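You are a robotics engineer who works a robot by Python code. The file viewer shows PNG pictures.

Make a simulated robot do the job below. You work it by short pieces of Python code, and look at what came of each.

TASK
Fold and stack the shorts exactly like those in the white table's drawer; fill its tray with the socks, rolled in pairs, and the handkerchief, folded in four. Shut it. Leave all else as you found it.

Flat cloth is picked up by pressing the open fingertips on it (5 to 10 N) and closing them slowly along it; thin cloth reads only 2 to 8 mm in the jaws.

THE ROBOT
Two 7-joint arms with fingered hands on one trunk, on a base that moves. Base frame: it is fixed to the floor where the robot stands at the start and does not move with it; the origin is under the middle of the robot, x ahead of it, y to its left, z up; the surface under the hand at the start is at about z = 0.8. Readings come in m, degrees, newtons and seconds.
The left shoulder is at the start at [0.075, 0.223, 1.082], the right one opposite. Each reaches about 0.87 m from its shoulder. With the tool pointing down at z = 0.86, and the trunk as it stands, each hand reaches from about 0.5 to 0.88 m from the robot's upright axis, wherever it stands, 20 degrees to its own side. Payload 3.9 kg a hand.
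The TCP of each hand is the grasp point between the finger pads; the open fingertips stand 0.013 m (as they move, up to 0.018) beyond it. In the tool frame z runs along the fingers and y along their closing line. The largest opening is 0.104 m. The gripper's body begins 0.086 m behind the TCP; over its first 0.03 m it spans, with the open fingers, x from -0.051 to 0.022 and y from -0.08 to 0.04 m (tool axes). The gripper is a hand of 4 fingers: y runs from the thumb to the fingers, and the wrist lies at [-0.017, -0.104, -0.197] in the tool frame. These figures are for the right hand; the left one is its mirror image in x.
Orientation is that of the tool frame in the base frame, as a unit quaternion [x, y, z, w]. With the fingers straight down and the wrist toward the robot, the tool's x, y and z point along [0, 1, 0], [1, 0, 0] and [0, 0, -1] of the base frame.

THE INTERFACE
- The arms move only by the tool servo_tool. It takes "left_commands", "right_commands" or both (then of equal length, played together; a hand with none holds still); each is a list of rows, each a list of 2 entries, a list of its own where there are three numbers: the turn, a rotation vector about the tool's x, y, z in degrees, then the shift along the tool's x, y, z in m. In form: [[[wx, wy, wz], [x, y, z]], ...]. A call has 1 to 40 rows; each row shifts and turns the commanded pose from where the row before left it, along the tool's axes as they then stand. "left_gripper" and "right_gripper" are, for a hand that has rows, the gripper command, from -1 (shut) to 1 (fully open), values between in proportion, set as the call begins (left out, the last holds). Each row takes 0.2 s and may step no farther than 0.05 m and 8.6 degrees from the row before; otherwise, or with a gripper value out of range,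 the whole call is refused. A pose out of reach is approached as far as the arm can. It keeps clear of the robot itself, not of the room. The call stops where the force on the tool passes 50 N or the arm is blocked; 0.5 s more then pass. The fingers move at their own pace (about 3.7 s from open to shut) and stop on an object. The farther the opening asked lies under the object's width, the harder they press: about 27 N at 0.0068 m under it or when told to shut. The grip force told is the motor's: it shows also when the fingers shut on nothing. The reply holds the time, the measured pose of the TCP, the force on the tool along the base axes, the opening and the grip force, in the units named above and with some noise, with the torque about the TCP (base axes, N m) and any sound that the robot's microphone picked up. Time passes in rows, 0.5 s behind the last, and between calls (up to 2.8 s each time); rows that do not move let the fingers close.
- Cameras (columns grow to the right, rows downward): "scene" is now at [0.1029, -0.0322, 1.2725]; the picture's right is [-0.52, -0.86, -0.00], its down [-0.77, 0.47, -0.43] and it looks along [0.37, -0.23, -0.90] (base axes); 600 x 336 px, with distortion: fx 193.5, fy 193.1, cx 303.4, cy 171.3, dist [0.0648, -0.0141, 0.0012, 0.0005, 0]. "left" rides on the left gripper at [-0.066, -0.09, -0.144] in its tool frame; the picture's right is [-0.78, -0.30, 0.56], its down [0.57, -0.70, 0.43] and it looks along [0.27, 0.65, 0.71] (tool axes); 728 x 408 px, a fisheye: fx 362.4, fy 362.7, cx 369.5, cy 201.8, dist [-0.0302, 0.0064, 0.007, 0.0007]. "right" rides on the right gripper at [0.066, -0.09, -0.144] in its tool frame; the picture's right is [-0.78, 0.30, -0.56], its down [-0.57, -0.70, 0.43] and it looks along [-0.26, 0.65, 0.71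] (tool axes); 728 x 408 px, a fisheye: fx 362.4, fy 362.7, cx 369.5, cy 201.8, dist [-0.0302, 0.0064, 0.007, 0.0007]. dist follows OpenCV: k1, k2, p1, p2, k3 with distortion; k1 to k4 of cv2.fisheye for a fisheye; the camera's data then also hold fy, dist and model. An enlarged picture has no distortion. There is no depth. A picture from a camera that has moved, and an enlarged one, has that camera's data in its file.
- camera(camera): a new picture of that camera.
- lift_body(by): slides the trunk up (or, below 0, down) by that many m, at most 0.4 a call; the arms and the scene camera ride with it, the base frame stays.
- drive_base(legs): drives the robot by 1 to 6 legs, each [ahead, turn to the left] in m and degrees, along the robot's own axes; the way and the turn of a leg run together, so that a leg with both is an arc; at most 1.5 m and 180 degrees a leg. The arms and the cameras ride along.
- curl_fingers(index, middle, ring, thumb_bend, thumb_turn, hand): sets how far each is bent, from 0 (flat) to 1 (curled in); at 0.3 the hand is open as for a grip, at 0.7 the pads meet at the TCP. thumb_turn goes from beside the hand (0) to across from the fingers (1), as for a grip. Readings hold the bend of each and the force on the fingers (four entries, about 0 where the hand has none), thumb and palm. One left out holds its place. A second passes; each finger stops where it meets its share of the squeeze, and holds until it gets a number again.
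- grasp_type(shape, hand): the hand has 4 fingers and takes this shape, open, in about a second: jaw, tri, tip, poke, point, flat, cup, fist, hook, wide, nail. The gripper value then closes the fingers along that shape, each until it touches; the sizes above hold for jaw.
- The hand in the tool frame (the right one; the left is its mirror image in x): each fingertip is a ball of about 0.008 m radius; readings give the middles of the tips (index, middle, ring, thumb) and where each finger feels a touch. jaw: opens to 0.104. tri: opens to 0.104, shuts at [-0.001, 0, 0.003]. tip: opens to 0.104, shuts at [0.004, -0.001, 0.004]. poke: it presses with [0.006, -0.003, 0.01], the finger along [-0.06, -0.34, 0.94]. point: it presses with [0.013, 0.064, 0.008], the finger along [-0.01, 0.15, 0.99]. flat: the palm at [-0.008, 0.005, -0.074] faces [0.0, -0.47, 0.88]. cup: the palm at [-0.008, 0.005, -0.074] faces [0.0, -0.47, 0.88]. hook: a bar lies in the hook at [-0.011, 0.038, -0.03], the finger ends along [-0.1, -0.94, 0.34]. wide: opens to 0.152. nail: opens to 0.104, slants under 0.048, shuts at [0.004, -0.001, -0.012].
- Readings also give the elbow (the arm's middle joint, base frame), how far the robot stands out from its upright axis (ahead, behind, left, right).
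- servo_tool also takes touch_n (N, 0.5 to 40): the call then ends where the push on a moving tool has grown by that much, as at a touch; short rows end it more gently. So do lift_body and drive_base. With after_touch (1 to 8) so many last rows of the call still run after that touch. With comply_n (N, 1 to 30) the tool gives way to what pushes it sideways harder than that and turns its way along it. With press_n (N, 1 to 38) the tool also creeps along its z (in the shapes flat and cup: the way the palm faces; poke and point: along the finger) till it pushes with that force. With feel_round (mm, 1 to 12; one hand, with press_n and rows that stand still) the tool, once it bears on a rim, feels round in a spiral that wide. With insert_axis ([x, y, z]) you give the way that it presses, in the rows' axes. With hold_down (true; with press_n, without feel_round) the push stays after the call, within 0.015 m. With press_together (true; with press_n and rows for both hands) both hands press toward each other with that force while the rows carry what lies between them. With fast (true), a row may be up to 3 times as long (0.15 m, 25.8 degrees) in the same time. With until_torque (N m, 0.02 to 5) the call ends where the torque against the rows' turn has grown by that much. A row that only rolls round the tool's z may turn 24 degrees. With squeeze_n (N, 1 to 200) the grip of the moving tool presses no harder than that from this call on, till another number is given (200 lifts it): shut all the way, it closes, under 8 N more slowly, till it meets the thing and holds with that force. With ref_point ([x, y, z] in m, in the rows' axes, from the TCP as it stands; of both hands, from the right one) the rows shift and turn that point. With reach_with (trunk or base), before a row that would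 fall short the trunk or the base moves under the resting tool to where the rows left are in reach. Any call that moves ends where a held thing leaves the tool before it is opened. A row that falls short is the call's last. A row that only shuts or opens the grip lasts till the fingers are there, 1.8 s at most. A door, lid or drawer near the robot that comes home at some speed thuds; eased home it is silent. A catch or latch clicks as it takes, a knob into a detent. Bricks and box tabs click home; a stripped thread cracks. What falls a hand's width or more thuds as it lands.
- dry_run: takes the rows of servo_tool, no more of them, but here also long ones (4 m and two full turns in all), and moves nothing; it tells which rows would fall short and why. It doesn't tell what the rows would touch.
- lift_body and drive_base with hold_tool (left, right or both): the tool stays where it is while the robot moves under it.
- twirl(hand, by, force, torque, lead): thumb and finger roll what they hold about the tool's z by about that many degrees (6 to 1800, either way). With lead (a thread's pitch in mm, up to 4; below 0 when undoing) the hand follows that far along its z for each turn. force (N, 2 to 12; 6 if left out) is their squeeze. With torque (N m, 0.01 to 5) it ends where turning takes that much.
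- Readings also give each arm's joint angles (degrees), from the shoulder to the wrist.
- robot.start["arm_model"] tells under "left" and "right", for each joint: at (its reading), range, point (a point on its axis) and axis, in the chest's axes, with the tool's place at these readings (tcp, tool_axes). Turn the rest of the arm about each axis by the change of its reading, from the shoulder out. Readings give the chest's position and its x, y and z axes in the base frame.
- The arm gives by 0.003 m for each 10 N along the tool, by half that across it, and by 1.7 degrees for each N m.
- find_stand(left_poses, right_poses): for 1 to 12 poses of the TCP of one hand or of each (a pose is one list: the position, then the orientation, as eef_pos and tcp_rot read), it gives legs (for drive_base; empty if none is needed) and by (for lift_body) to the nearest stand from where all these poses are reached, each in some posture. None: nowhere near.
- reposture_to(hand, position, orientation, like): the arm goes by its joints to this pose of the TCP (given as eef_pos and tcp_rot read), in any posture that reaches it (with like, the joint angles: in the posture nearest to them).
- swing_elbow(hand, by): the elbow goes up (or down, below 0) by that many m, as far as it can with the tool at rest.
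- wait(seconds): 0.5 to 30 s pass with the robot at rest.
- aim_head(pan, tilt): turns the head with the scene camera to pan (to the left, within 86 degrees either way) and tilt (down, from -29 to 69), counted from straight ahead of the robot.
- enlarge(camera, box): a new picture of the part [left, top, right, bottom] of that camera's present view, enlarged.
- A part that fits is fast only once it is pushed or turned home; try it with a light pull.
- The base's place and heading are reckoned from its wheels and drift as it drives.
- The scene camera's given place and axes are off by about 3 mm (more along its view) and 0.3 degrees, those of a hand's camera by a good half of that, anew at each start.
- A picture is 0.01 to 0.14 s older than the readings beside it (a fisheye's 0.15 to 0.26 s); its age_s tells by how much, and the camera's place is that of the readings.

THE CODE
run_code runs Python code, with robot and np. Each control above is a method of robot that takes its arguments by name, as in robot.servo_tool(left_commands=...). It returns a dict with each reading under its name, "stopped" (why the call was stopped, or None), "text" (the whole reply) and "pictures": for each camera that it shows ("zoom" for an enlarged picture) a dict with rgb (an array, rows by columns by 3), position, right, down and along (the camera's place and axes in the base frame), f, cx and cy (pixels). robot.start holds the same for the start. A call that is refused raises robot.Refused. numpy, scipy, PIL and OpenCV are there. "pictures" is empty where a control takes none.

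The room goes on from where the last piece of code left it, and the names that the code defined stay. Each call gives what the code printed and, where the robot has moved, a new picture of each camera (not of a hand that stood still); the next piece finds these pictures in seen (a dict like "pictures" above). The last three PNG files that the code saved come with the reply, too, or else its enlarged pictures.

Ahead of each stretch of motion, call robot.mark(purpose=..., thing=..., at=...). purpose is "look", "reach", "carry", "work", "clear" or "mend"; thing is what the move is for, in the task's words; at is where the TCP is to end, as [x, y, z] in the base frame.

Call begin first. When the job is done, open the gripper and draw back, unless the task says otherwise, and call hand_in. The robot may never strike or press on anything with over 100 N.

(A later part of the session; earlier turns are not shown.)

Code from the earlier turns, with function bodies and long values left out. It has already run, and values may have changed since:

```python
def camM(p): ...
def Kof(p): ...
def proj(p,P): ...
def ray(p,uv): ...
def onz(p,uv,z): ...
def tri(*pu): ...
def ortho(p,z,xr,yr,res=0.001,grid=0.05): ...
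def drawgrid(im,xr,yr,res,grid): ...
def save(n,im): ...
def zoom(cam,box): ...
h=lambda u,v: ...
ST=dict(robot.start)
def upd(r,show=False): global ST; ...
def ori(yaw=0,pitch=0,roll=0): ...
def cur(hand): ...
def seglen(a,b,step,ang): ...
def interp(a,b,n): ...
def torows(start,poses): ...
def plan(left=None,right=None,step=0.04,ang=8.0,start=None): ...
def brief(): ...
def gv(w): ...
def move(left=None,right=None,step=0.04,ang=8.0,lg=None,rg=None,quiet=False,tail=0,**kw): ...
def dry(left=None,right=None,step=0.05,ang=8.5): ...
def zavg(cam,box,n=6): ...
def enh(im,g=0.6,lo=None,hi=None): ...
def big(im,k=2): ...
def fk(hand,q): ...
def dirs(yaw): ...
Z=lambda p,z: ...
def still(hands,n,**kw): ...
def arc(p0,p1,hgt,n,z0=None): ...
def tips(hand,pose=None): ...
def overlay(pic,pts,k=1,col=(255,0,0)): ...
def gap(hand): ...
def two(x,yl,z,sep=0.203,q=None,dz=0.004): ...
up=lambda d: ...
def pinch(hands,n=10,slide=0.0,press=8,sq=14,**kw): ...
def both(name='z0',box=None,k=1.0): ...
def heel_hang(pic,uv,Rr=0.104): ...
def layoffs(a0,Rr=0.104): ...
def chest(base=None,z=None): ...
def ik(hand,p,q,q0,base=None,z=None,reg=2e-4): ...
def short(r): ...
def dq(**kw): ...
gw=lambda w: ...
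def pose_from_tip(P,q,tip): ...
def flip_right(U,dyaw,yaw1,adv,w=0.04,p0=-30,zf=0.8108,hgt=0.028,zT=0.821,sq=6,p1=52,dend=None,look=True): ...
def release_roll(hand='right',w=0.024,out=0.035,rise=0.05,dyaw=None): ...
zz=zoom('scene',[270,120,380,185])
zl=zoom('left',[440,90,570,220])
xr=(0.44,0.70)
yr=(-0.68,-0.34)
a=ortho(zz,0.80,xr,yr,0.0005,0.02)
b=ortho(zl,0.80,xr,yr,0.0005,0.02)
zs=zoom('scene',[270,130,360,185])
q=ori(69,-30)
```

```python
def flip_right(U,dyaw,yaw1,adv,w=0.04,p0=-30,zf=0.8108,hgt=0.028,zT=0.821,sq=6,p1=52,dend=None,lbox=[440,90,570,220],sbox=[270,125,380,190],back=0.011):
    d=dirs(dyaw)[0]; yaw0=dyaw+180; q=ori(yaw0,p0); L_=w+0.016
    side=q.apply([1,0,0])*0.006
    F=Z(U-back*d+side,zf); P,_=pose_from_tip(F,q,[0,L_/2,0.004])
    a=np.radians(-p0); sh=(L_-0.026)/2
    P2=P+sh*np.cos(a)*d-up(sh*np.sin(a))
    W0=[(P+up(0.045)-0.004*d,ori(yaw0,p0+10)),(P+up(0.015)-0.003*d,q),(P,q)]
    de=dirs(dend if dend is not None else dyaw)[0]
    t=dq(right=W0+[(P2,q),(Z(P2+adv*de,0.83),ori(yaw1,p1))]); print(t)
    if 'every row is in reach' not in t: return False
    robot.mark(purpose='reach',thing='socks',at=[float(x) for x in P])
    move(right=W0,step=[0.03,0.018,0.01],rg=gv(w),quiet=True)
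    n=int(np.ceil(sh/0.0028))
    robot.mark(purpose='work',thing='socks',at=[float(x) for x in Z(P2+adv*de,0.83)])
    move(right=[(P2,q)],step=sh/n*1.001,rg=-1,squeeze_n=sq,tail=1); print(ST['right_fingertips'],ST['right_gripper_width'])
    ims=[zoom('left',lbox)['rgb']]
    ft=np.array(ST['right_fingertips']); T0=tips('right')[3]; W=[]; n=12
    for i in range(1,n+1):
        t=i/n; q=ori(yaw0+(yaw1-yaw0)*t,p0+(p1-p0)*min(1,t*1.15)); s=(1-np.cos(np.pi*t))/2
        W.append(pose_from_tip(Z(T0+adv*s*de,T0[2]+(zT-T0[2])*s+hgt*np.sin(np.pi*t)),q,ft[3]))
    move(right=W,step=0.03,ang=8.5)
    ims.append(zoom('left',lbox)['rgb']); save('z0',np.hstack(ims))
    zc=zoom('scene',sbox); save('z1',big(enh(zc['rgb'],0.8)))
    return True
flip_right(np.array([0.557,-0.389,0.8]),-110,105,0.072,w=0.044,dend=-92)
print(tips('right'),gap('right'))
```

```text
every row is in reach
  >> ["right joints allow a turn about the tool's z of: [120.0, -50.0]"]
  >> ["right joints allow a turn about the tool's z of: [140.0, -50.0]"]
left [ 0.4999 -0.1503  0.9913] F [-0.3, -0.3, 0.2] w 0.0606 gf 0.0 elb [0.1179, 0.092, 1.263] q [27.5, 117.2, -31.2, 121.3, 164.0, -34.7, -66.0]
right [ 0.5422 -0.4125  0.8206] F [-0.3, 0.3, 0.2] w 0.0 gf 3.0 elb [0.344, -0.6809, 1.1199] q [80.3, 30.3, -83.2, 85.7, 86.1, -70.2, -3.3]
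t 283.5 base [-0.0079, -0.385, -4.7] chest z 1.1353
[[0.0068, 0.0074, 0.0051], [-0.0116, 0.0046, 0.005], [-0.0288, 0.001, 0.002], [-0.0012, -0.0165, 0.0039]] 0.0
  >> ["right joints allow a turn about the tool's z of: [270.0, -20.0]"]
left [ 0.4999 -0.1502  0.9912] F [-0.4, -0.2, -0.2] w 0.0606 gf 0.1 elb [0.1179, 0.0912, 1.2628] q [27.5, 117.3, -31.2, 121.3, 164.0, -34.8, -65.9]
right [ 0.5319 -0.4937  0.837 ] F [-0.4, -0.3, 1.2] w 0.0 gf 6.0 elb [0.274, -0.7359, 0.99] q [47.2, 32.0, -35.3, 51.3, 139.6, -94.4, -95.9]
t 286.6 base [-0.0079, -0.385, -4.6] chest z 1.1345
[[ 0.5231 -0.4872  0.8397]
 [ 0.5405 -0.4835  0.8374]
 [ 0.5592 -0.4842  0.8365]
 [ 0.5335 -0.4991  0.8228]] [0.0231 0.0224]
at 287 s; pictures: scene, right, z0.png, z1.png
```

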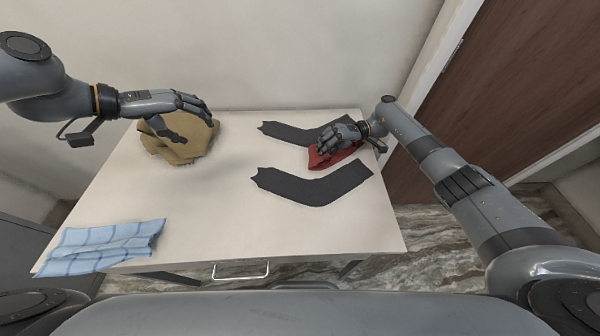

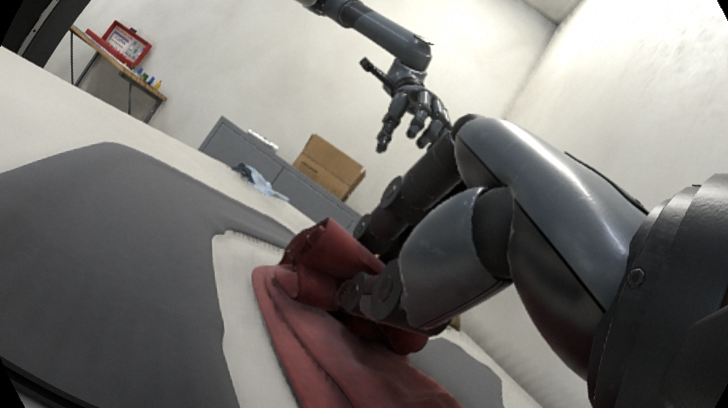

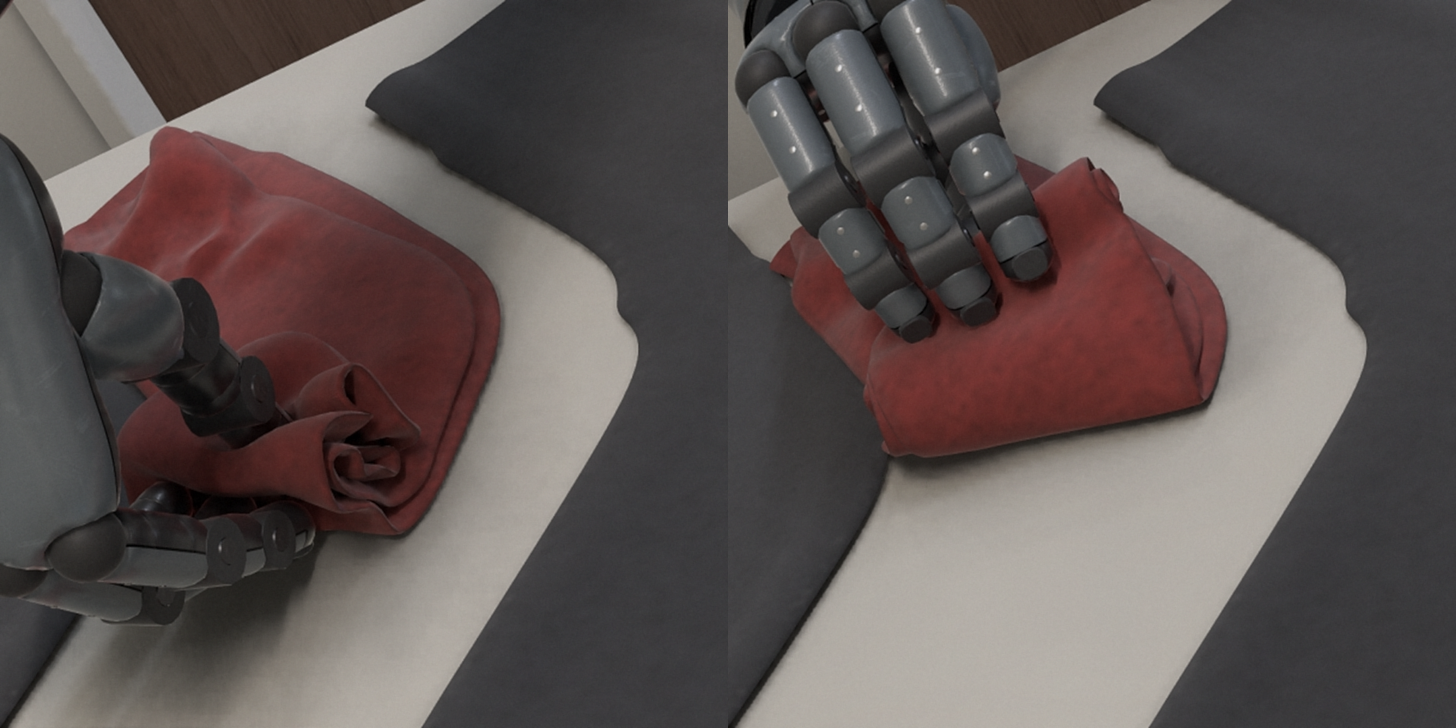

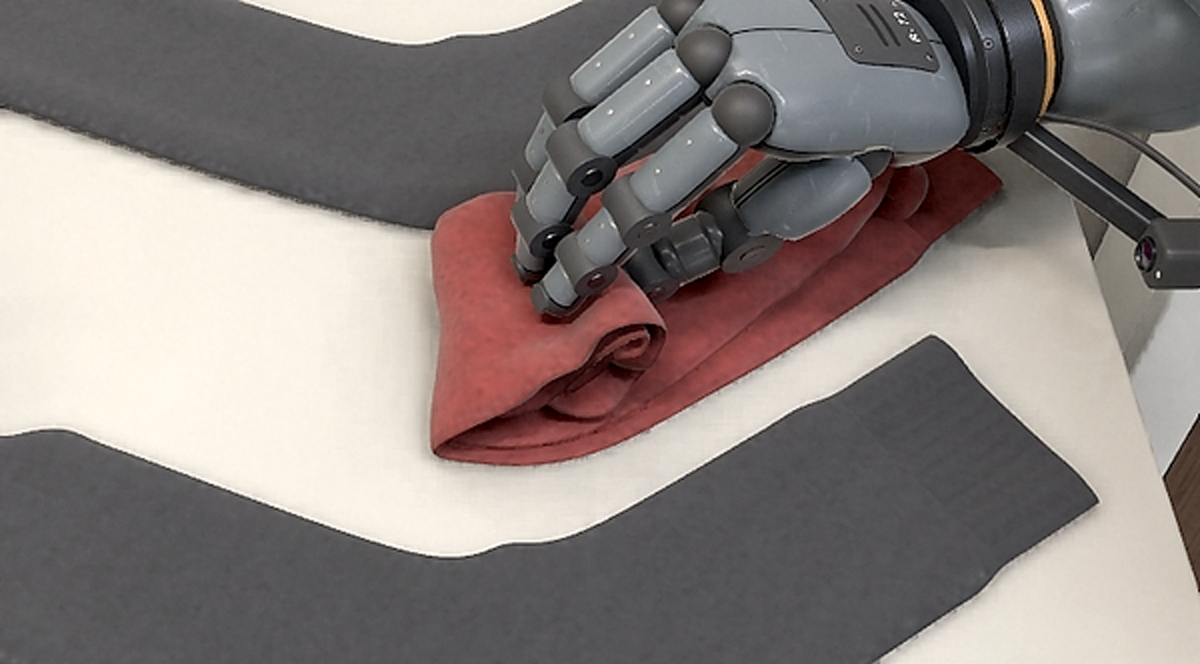

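```python
robot.mark(purpose='clear',thing='red socks',at=[0.545,-0.53,0.895])
release_roll(w=0.028)
zs=zoom('scene',[270,125,380,190]); zl=zoom('left',[440,90,570,220])
xr=(0.44,0.70); yr=(-0.70,-0.38)
a=ortho(zs,0.80,xr,yr,0.0005,0.02); b=ortho(zl,0.80,xr,yr,0.0005,0.02)
save('z0',np.vstack([a,b])); save('z1',big(enh(zs['rgb'],0.8))); save('z2',zl['rgb'])
```

```text
>> ["right joints allow a turn about the tool's z of: [270.0, -30.0]"]
[[ 0.5181 -0.4753  0.8583]
 [ 0.5364 -0.4694  0.8582]
 [ 0.556  -0.4674  0.8599]
 [ 0.5332 -0.5008  0.8235]]
  >> ["right joints allow a turn about the tool's z of: [260.0, -20.0]"]
left [ 0.5    -0.1504  0.9912] F [-0.5, -0.2, 0.1] w 0.0606 gf 0.0 elb [0.118, 0.0921, 1.263] q [27.4, 117.2, -31.3, 121.3, 164.0, -34.7, -66.0]
right [ 0.5425 -0.5315  0.8948] F [-0.6, 0.0, 0.0] w 0.0287 gf 0.0 elb [0.2749, -0.759, 1.015] q [49.7, 37.6, -32.9, 53.8, 142.8, -97.6, -90.2]
t 289.2 base [-0.0079, -0.385, -4.7] chest z 1.1352
at 289 s; pictures: scene, right, z0.png, z1.png, z2.png
```

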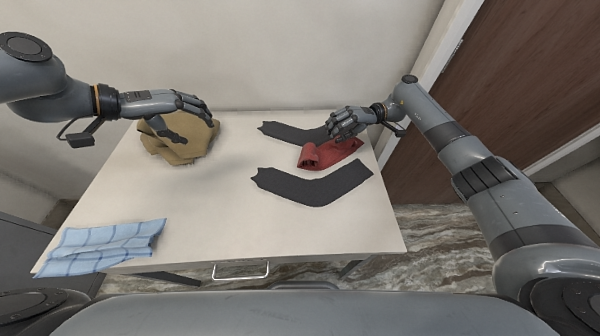

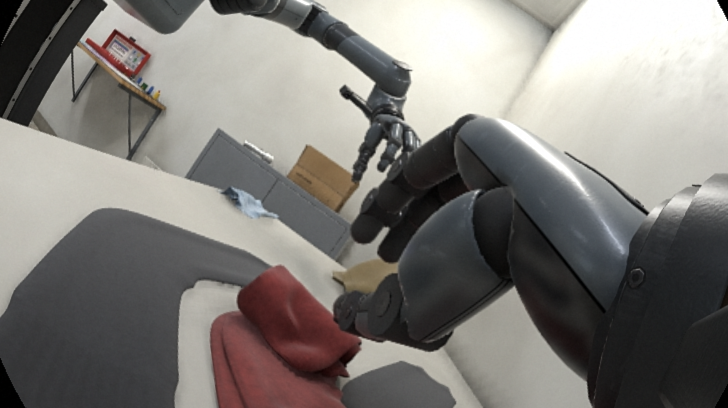

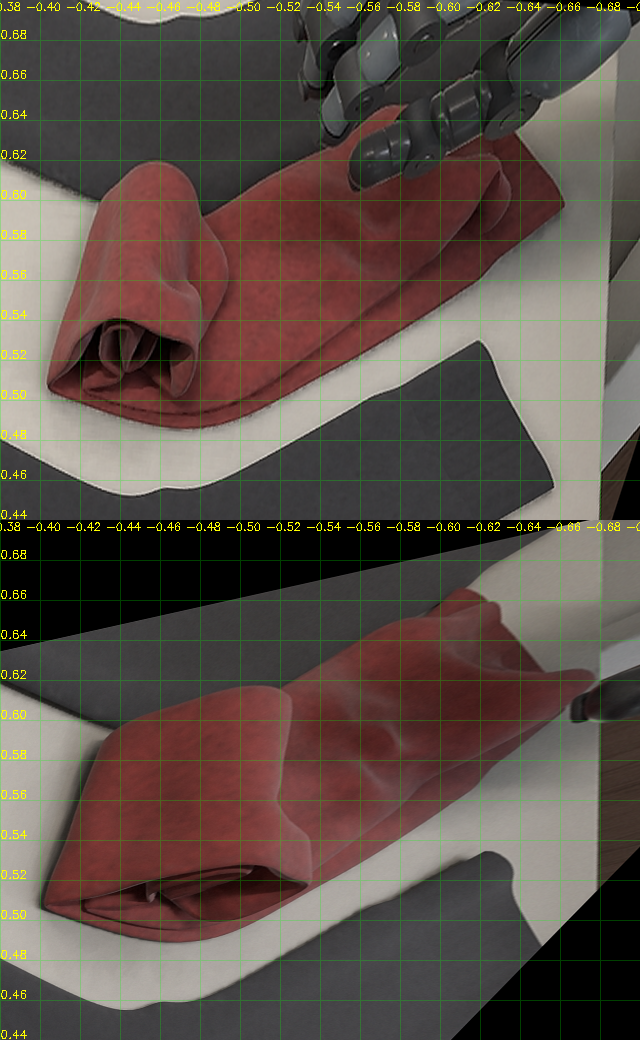

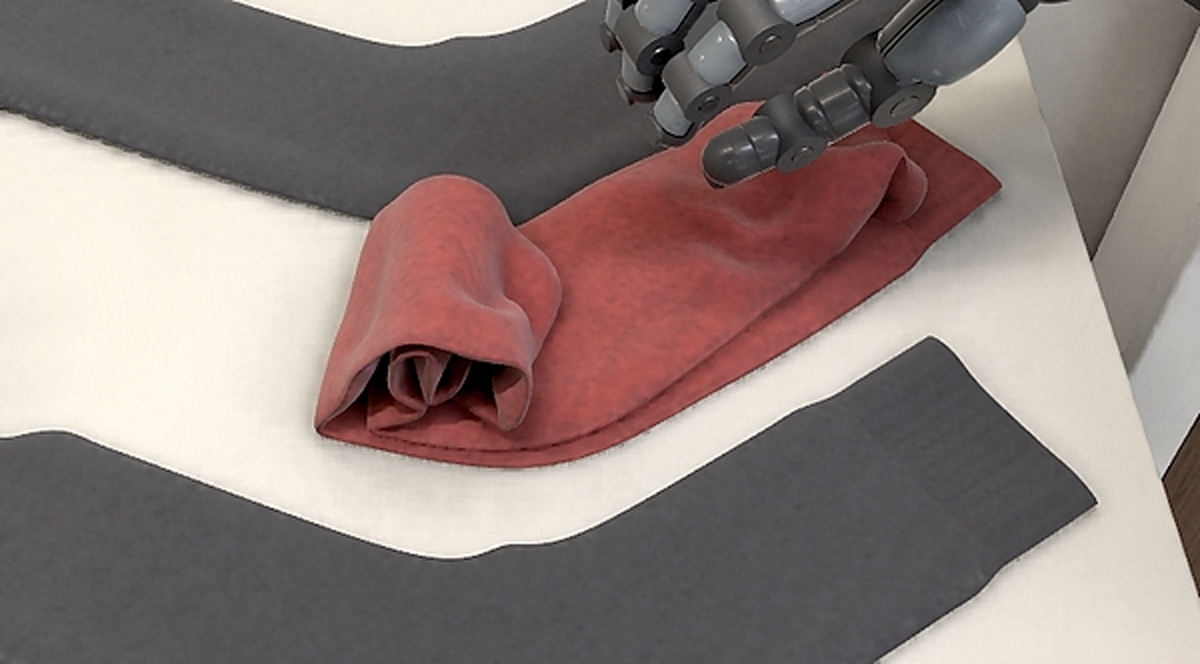

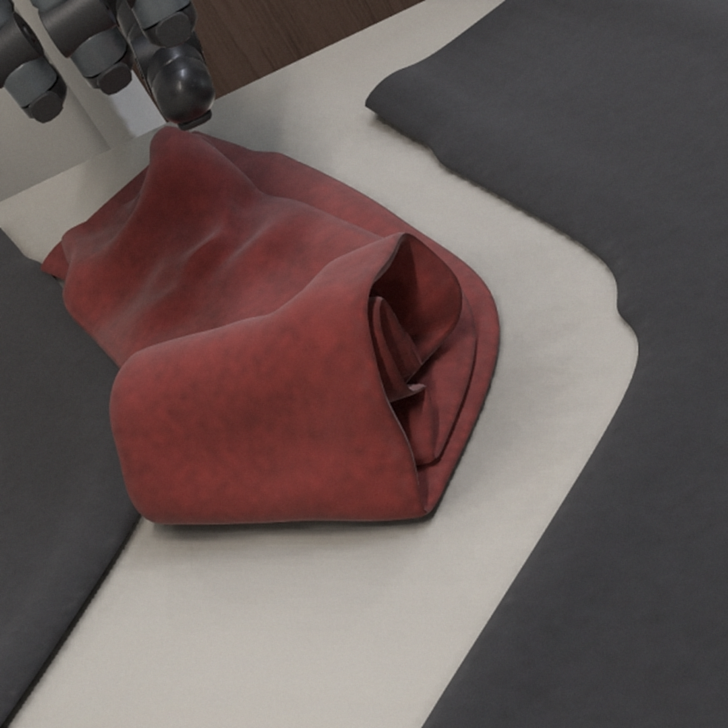

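```python
q=ori(78,-35)
for y1,p1 in [(105,55),(110,52),(112,45),(115,50)]:
    t=dq(right=[(np.array([0.545,-0.43,0.87]),q),(np.array([0.54,-0.44,0.82]),q),(np.array([0.555,-0.50,0.86]),ori((78+y1)/2,12)),(np.array([0.572,-0.555,0.835]),ori(y1,p1))])
    print(y1,p1,t[:300]); print()
    t=dq(right=[(np.array([0.57,-0.53,0.87]),ori(110,-35)),(np.array([0.57,-0.53,0.82]),ori(110,-35)),(np.array([0.59,-0.58,0.86]),ori(110,12)),(np.array([0.615,-0.625,0.835]),ori(y1,p1))])
    print('   next',t[:300]); print()
```

```text
105 55 right hand would fall short: row 18 (row 18: the arm is stretched; short by 0.01 m and 7.0 degrees; the last pose is in reach with the trunk moved by -0.1 m; with reach_with the robot looks for a place from which the rows are in r

   next right hand would fall short: row 15, 16, 17 (row 15: the arm is stretched; short by 0.012 m and 8.0 degrees; no clear posture reaches the last pose from here; it does with the base 0.1 m ahead and 0.0 to the left and the trunk mov

110 52 right hand would fall short: row 18 (row 18: the arm is stretched; short by 0.014 m and 9.0 degrees; the last pose is in reach with the trunk moved by -0.1 m; with reach_with the robot looks for a place from which the rows are in 

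   next right hand would fall short: row 15, 16, 17 (row 15: the arm is stretched; short by 0.013 m and 9.0 degrees; no clear posture reaches the last pose from here; it does with the base 0.1 m ahead and 0.0 to the left and the trunk mov

112 45 right hand would fall short: row 18 (row 18: the arm is stretched; short by 0.011 m and 6.0 degrees; the last pose is in reach with the trunk moved by -0.1 m; with reach_with the robot looks for a place from which the rows are in 

   next right hand would fall short: row 15, 16 (row 15: the arm is stretched; short by 0.021 m and 12.0 degrees; no clear posture reaches the last pose from here; it does with the base 0.1 m ahead and 0.0 to the left and the trunk moved 

115 50 right hand would fall short: row 18 (row 18: the arm is stretched; short by 0.017 m and 11.0 degrees; the last pose is in reach with the trunk moved by -0.2 m; with reach_with the robot looks for a place from which the rows are in

   next right hand would fall short: row 15, 16, 17 (row 15: the arm is stretched; short by 0.014 m and 10.0 degrees; no clear posture reaches the last pose from here; it does with the base 0.1 m ahead and 0.0 to the left and the trunk mo
at 290 s; pictures: scene
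```

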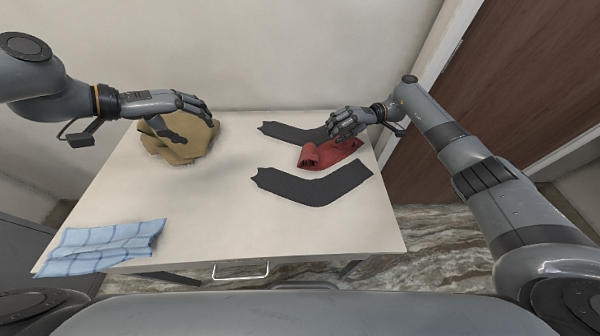

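```python
robot.mark(purpose='reach',thing='red socks',at=[0.545,-0.43,0.82])
r=upd(robot.lift_body(by=-0.11,hold_tool='both')); print(r['stopped']); brief()
q=ori(78,-35)
for y1,p1 in [(105,55),(110,52)]:
    t=dq(right=[(np.array([0.545,-0.43,0.87]),q),(np.array([0.54,-0.44,0.82]),q),(np.array([0.555,-0.50,0.86]),ori((78+y1)/2,12)),(np.array([0.572,-0.555,0.835]),ori(y1,p1))])
    print(y1,p1,t[:300]); print()
for y1,p1 in [(90,50),(95,45),(100,45)]:
    t=dq(right=[(np.array([0.57,-0.53,0.87]),ori(105,-35)),(np.array([0.57,-0.53,0.82]),ori(105,-35)),(np.array([0.59,-0.58,0.86]),ori(100,12)),(np.array([0.61,-0.62,0.835]),ori(y1,p1))])
    print('   next',y1,p1,t[:300]); print()
```

```text
None
left [ 0.5001 -0.1507  0.992 ] F [-0.1, -0.2, 0.4] w 0.0606 gf 0.1 elb [0.094, 0.0818, 1.175] q [39.8, 122.6, -29.2, 118.1, 164.5, -45.5, -53.7]
right [ 0.5428 -0.531   0.8965] F [-0.5, -0.3, 0.0] w 0.0287 gf 0.1 elb [0.27, -0.788, 0.9371] q [52.5, 45.4, -29.6, 66.8, 148.9, -92.8, -77.5]
t 291.8 base [-0.0079, -0.385, -4.7] chest z 1.0254
105 55 every row is in reach

110 52 every row is in reach

   next 90 50 every row is in reach

   next 95 45 every row is in reach

   next 100 45 right hand would fall short: row 16 (row 16: joint 6 at its end (1 is at the shoulder); short by 0.006 m and 3.0 degrees; the last pose is in reach with the trunk moved by -0.1 m; with reach_with the robot looks for a place from w
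at 292 s; pictures: scene
```

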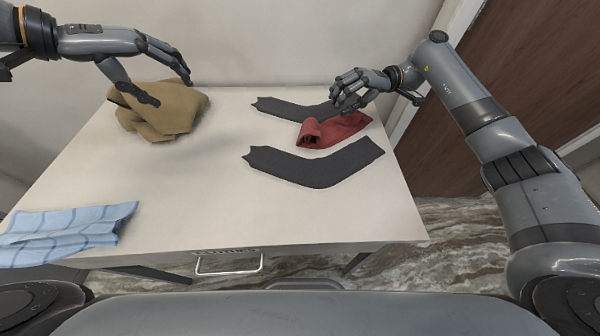

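```python
flip_right(np.array([0.548,-0.418,0.8]),-102,110,0.105,w=0.05,p0=-35,dend=-72,hgt=0.032,lbox=[430,70,560,200],sbox=[275,95,395,165])
print(tips('right'),gap('right'))
```

```text
every row is in reach
  >> ["right joints allow a turn about the tool's z of: [150.0, -60.0]"]
  >> ["right joints allow a turn about the tool's z of: [150.0, -60.0]"]
left [ 0.5002 -0.1506  0.9917] F [-0.2, -0.1, 0.3] w 0.0606 gf 0.1 elb [0.094, 0.0818, 1.175] q [39.8, 122.6, -29.2, 118.1, 164.5, -45.5, -53.7]
right [ 0.5358 -0.4467  0.8214] F [-0.3, 0.3, 0.4] w 0.0 gf 5.3 elb [0.3399, -0.7001, 1.0479] q [85.1, 36.2, -73.2, 91.1, 91.7, -87.2, -11.2]
t 297.6 base [-0.0079, -0.385, -4.7] chest z 1.025
[[0.0072, 0.0044, 0.0043], [-0.0115, 0.0038, 0.0039], [-0.0287, 0.0004, -0.0006], [-0.0013, -0.0173, 0.0041]] 0.0
  >> ["right joints allow a turn about the tool's z of: [240.0, 0.0]"]
left [ 0.5001 -0.1505  0.9917] F [-0.6, 0.0, 0.2] w 0.0606 gf 0.0 elb [0.094, 0.0818, 1.175] q [39.8, 122.6, -29.2, 118.1, 164.5, -45.5, -53.7]
right [ 0.563  -0.5566  0.8376] F [-0.1, -0.4, 1.0] w 0.0 gf 6.3 elb [0.3109, -0.7299, 0.9461] q [60.9, 33.7, -29.7, 37.2, 140.6, -110.7, -88.9]
t 302.7 base [-0.0079, -0.385, -4.6] chest z 1.0253
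[[ 0.5537 -0.552   0.8401]
 [ 0.5707 -0.5456  0.8385]
 [ 0.59   -0.547   0.8384]
 [ 0.5646 -0.5615  0.8243]] [0.0214 0.0222]
at 303 s; pictures: scene, right, z0.png, z1.png
```

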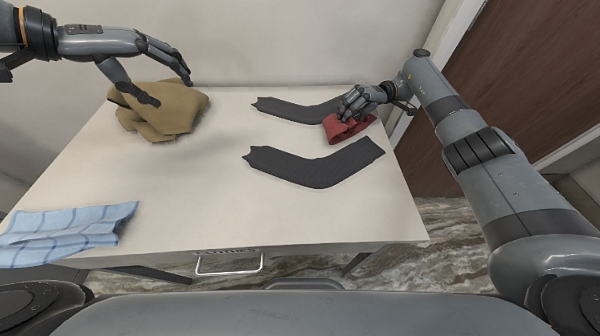

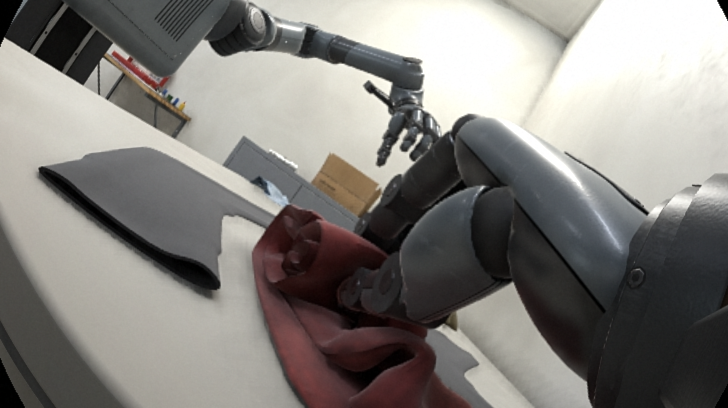

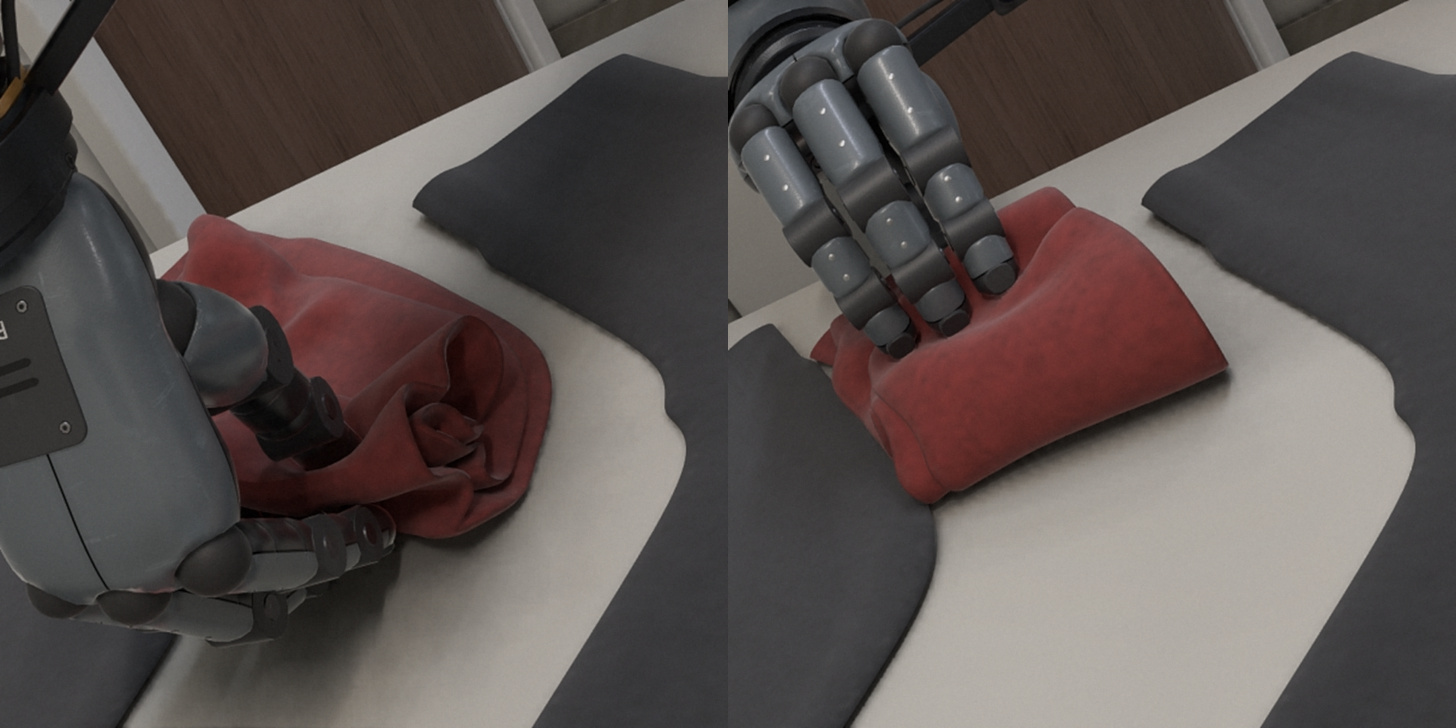

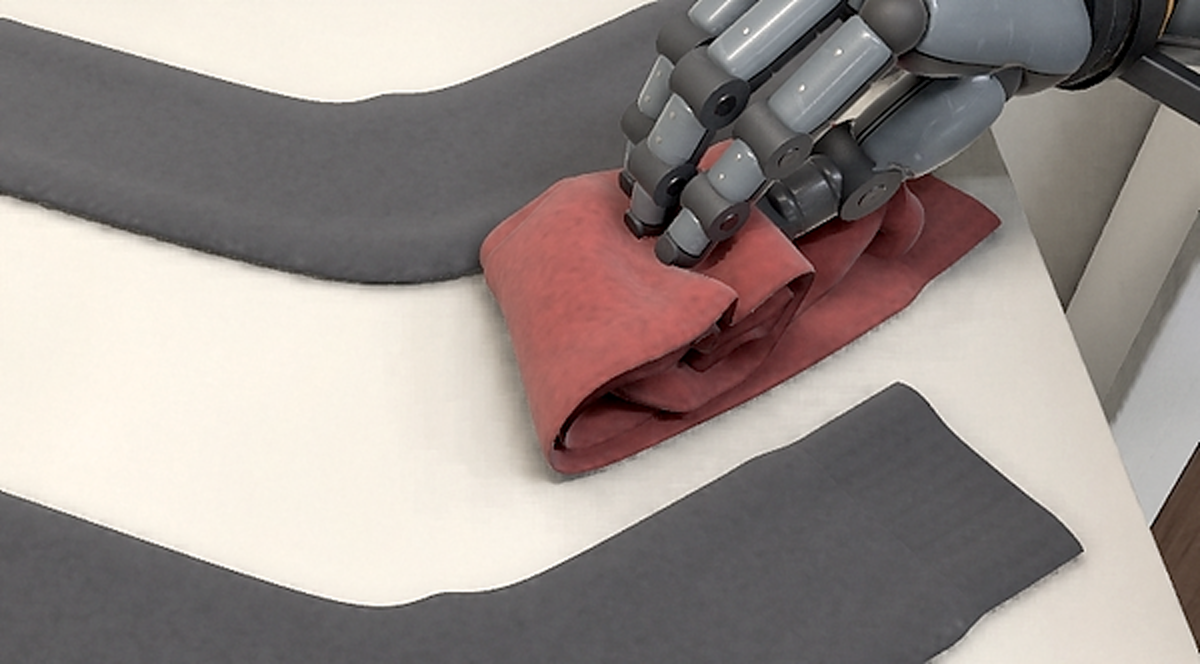

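```python
robot.mark(purpose='clear',thing='red socks',at=[0.575,-0.585,0.90])
p,q=cur('right'); print(dq(right=[(p+np.array([0.012,-0.035,0.055]),ori(105,48))]))
def release_roll(hand='right',w=0.024,out=0.035,rise=0.05,dyaw=None,q2=None):
    p,q=cur(hand); ty=q.apply([0,1,0]); 
    d=-q.apply([0,0,1]); d[2]=0; d/=np.linalg.norm(d)
    if dyaw is not None: d=dirs(dyaw)[0]
    g=float(np.mean(gap(hand))); sh=max(0.003,(w+0.016-g)/2)
    p1=p+ty*sh*0.9
    n=max(2,int(np.ceil(sh/0.0028)))
    kw={hand:[(p1,q)],('rg' if hand=='right' else 'lg'):gv(w)}
    move(step=sh*0.9/n*1.001,tail=1,quiet=True,**kw); print(tips(hand))
    q2=q2 or q
    W=[(p1+out*d+up(0.004),q2),(p1+(out+0.008)*d+up(rise),q2)]
    move(step=[0.012,0.025],**{hand:W})
release_roll(w=0.028,out=0.03,q2=ori(106,42))
zs=zoom('scene',[285,95,405,165]); zl=zoom('left',[420,60,550,190])
xr=(0.44,0.70); yr=(-0.70,-0.40)
a=ortho(zs,0.80,xr,yr,0.0005,0.02); b=ortho(zl,0.80,xr,yr,0.0005,0.02)
save('z0',np.hstack([a,b])); save('z1',big(enh(zs['rgb'],0.8))); save('z2',zl['rgb'])
```

```text
every row is in reach
  >> ["right joints allow a turn about the tool's z of: [240.0, 0.0]"]
[[ 0.5463 -0.5383  0.8599]
 [ 0.5653 -0.5316  0.8604]
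 [ 0.5844 -0.5273  0.8626]
 [ 0.5648 -0.5616  0.8245]]
  >> ["right joints allow a turn about the tool's z of: [240.0, -10.0]"]
left [ 0.5002 -0.1507  0.9918] F [-0.1, -0.2, 0.2] w 0.0606 gf 0.0 elb [0.094, 0.082, 1.1739] q [39.8, 122.6, -29.1, 118.0, 164.5, -45.6, -53.6]
right [ 0.5741 -0.5865  0.8954] F [-0.5, -0.1, -0.2] w 0.029 gf 0.0 elb [0.2982, -0.77, 0.9749] q [63.0, 43.8, -31.6, 50.0, 140.5, -104.6, -80.4]
t 305.3 base [-0.0079, -0.385, -4.7] chest z 1.0238
at 305 s; pictures: scene, right, z0.png, z1.png, z2.png
```

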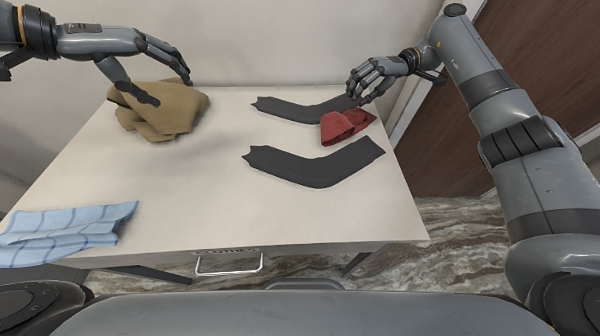

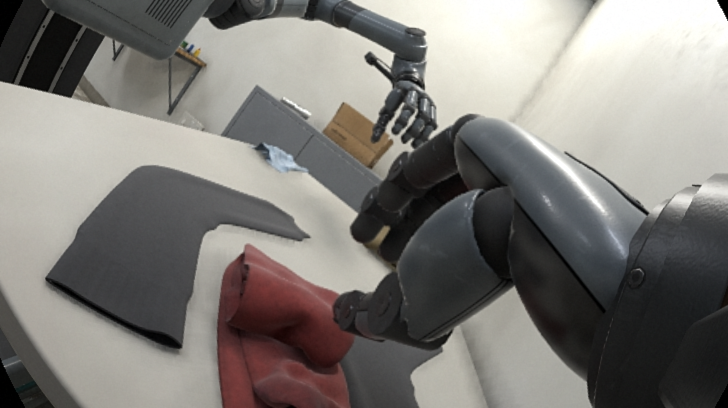

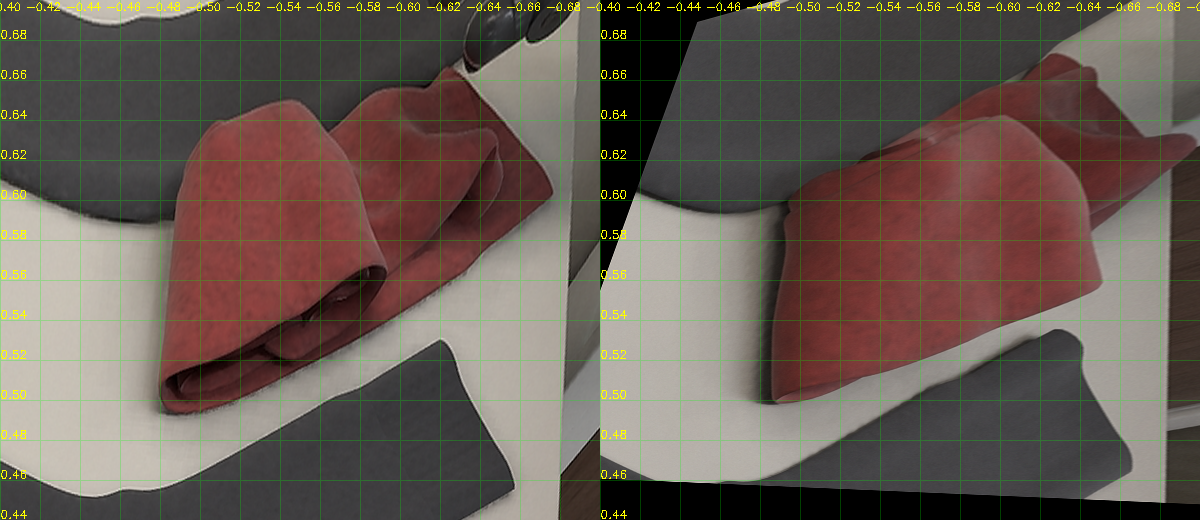

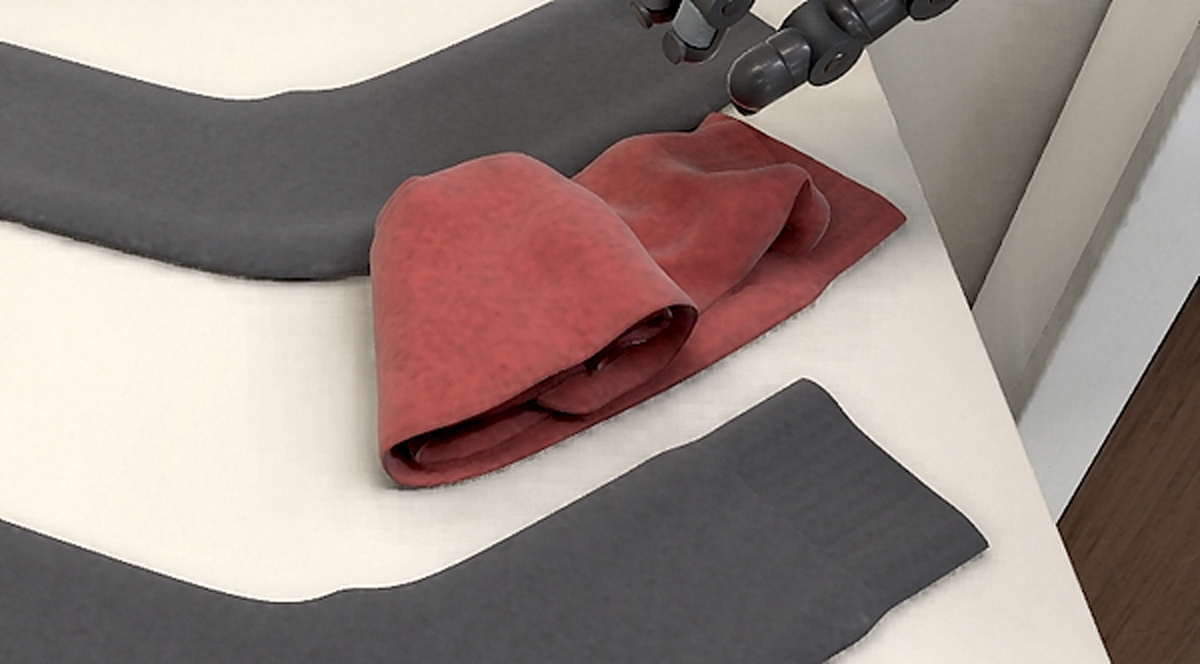

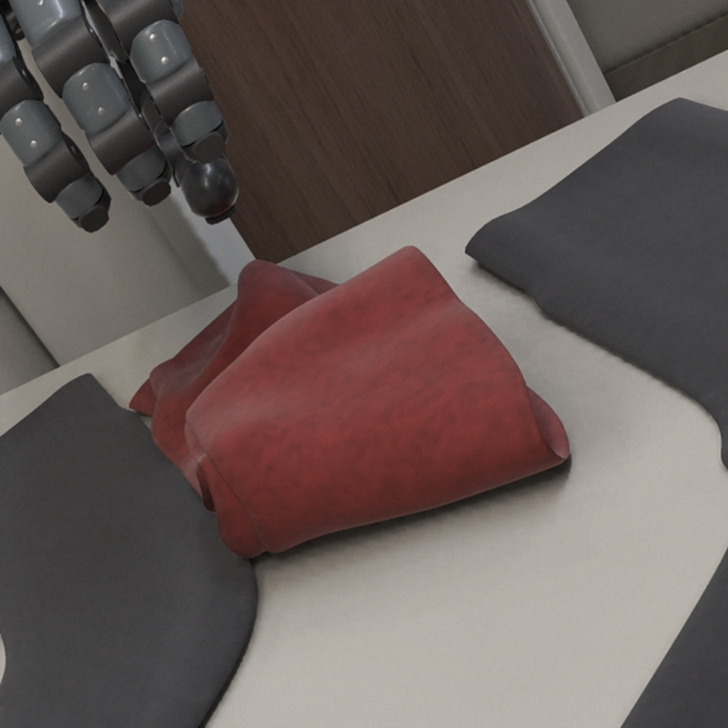

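```python
def grip_rear(U,dyaw,w=0.05,p0=-30,zf=0.8108,sq=6,back=0.011,thing='socks'):
    d=dirs(dyaw)[0]; yaw0=dyaw+180; q=ori(yaw0,p0); L_=w+0.016
    side=q.apply([1,0,0])*0.008
    F=Z(U-back*d+side,zf); P,_=pose_from_tip(F,q,[0,L_/2,0.004])
    a=np.radians(-p0); sh=(L_-0.026)/2
    P2=P+sh*np.cos(a)*d-up(sh*np.sin(a))
    W0=[(P+up(0.045)-0.004*d,ori(yaw0,p0+10)),(P+up(0.015)-0.003*d,q),(P,q)]
    t=dq(right=W0+[(P2,q)]); print(t)
    if 'every row is in reach' not in t: return False
    robot.mark(purpose='reach',thing=thing,at=[float(x) for x in P2])
    move(right=W0,step=[0.03,0.018,0.01],rg=gv(w),quiet=True)
    n=int(np.ceil(sh/0.0028))
    move(right=[(P2,q)],step=sh/n*1.001,rg=-1,squeeze_n=sq,tail=1,quiet=True); print(tips('right'),gap('right'))
    return True
def turn_over(yaw0,yaw1,adv,dend,p0=-30,p1=52,hgt=0.03,zT=0.823,thing='socks'):
    ft=np.array(ST['right_fingertips']); T0=tips('right')[3]; W=[]; n=12; de=dirs(dend)[0]
    for i in range(1,n+1):
        t=i/n; q=ori(yaw0+(yaw1-yaw0)*t,p0+(p1-p0)*min(1,t*1.15)); s=(1-np.cos(np.pi*t))/2
        W.append(pose_from_tip(Z(T0+adv*s*de,T0[2]+(zT-T0[2])*s+hgt*np.sin(np.pi*t)),q,ft[3]))
    t=dq(right=W); print(t)
    if 'every row is in reach' not in t: return False
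    robot.mark(purpose='work',thing=thing,at=[float(x) for x in W[-1][0]])
    move(right=W,step=0.03,ang=8.5); return True
def views(sbox,lbox,xr,yr,z=0.80):
    zs=zoom('scene',sbox); zl=zoom('left',lbox)
    a=ortho(zs,z,xr,yr,0.0005,0.02); b=ortho(zl,z,xr,yr,0.0005,0.02)
    save('z0',np.hstack([a,b])); save('z1',big(enh(zs['rgb'],0.8))); save('z2',zl['rgb']); return zs,zl
if grip_rear(np.array([0.544,-0.486,0.8]),-92,w=0.058,thing='red socks'):
    i0=zoom('left',[420,60,550,190])['rgb']
    p,q=cur('right')
    robot.mark(purpose='carry',thing='red socks',at=[0.55,-0.41,0.825])
    move(right=[(p+np.array([0.0,0.03,0.004]),ori(80,-30)),(p+np.array([0.012,0.11,0.004]),ori(66,-30))],step=0.02)
    zs,zl=views([265,95,405,175],[420,70,570,220],(0.44,0.70),(-0.66,-0.34))
    save('z2',np.hstack([i0,zl['rgb']]))
```

```text
every row is in reach
  >> ["right joints allow a turn about the tool's z of: [200.0, -90.0]"]
  >> ["right joints allow a turn about the tool's z of: [200.0, -140.0]"]
[[ 0.5276 -0.5196  0.8117]
 [ 0.5457 -0.5186  0.812 ]
 [ 0.5647 -0.5186  0.8183]
 [ 0.5356 -0.5381  0.8249]] [0.0241 0.0255]
  >> ["right joints allow a turn about the tool's z of: [130.0, -60.0]"]
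left [ 0.5001 -0.1503  0.9915] F [0.1, -0.1, 0.4] w 0.0606 gf 0.1 elb [0.0939, 0.0821, 1.175] q [39.8, 122.6, -29.1, 118.1, 164.5, -45.5, -53.7]
right [ 0.5474 -0.4137  0.8248] F [-0.2, -0.2, -0.1] w 0.0 gf 6.1 elb [0.3439, -0.6869, 1.0391] q [84.0, 33.0, -70.4, 87.8, 88.8, -84.8, 0.3]
t 312.7 base [-0.0079, -0.385, -4.6] chest z 1.0248
at 313 s; pictures: scene, right, z0.png, z1.png, z2.png
```

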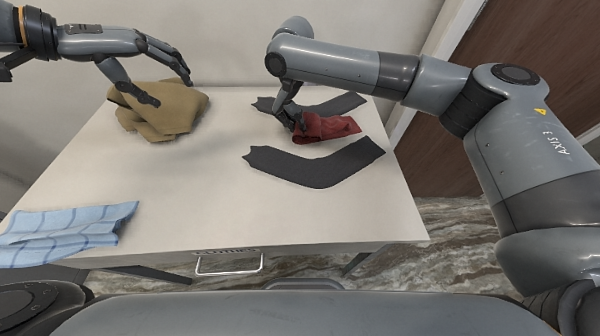

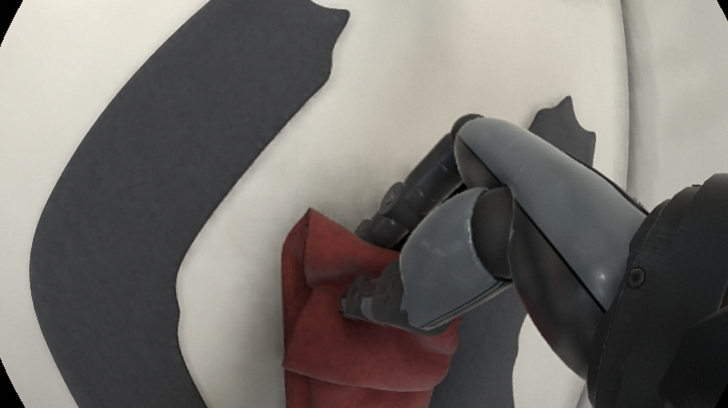

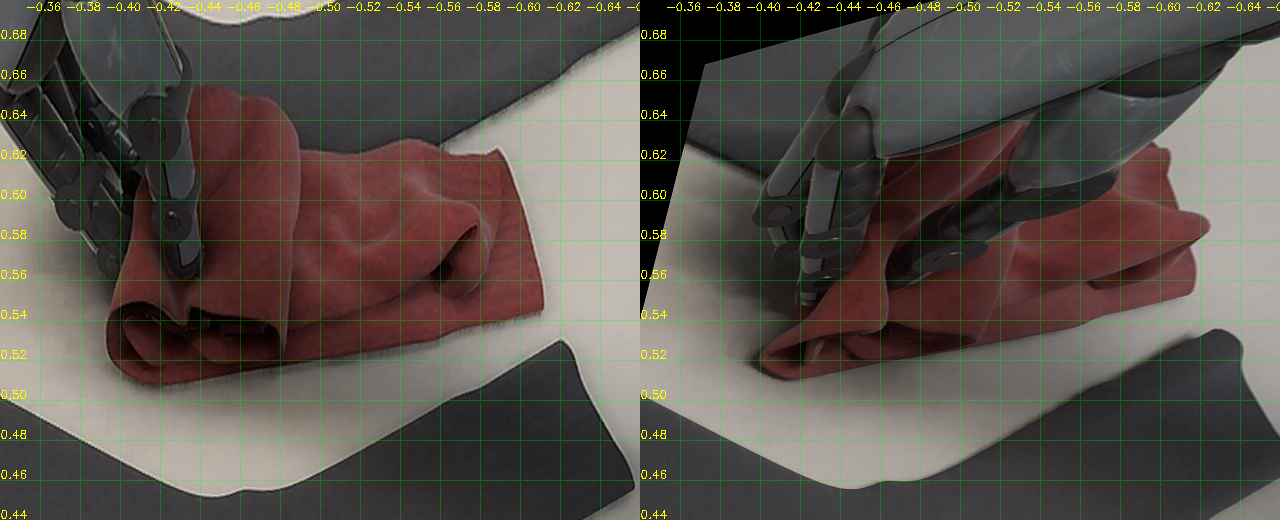

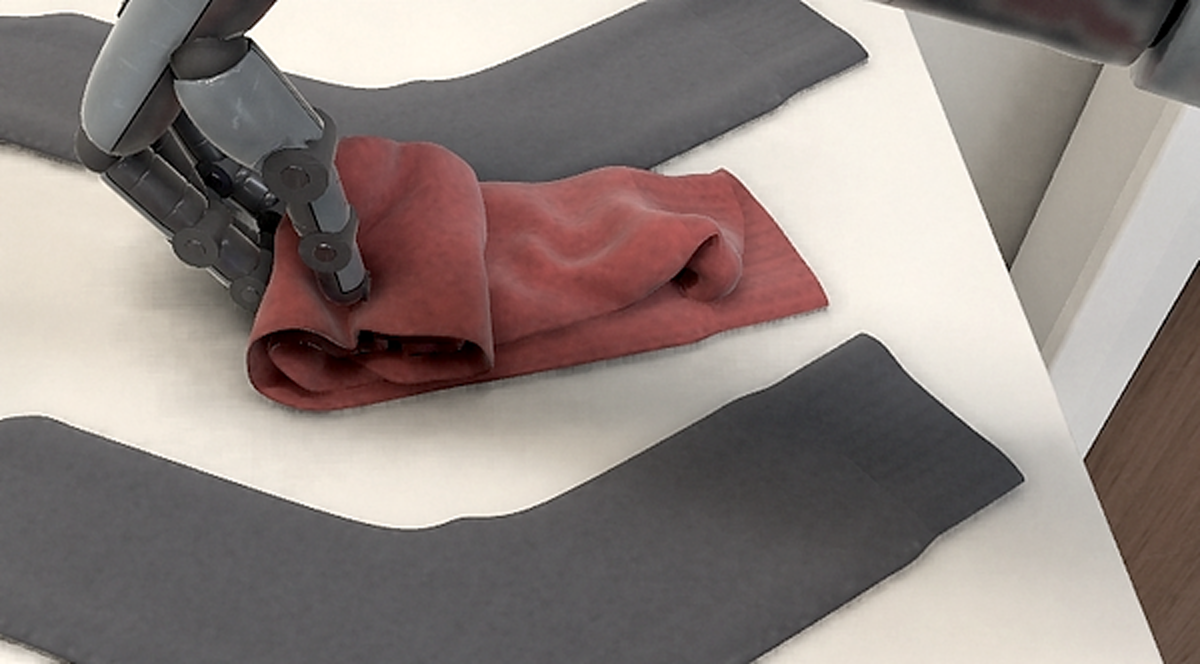

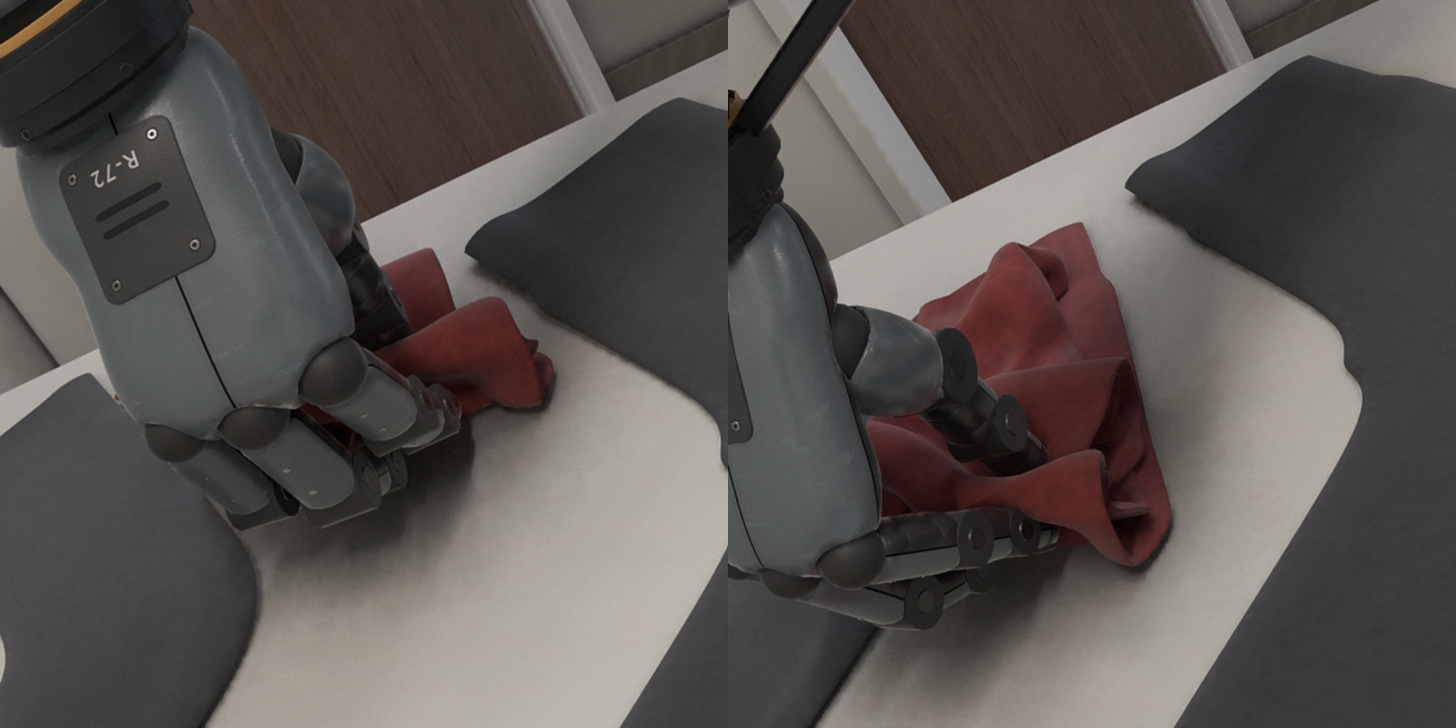

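```python
if turn_over(66,108,0.128,-81,hgt=0.038,zT=0.826,thing='red socks'):
    zs,zl=views([285,95,405,165],[420,60,550,190],(0.44,0.70),(-0.70,-0.40))
```

```text
every row is in reach
  >> ["right joints allow a turn about the tool's z of: [250.0, -10.0]"]
left [ 0.4998 -0.1507  0.9918] F [-0.2, -0.3, 0.1] w 0.0606 gf 0.1 elb [0.094, 0.0819, 1.1742] q [39.8, 122.6, -29.0, 118.0, 164.5, -45.7, -53.5]
right [ 0.5579 -0.5506  0.8415] F [-0.7, -0.5, 0.6] w 0.0 gf 5.5 elb [0.292, -0.7501, 0.9239] q [54.7, 36.2, -25.3, 49.2, 139.7, -104.9, -84.4]
t 317.6 base [-0.0079, -0.385, -4.6] chest z 1.0236
at 318 s; pictures: scene, right, z0.png, z1.png, z2.png
```

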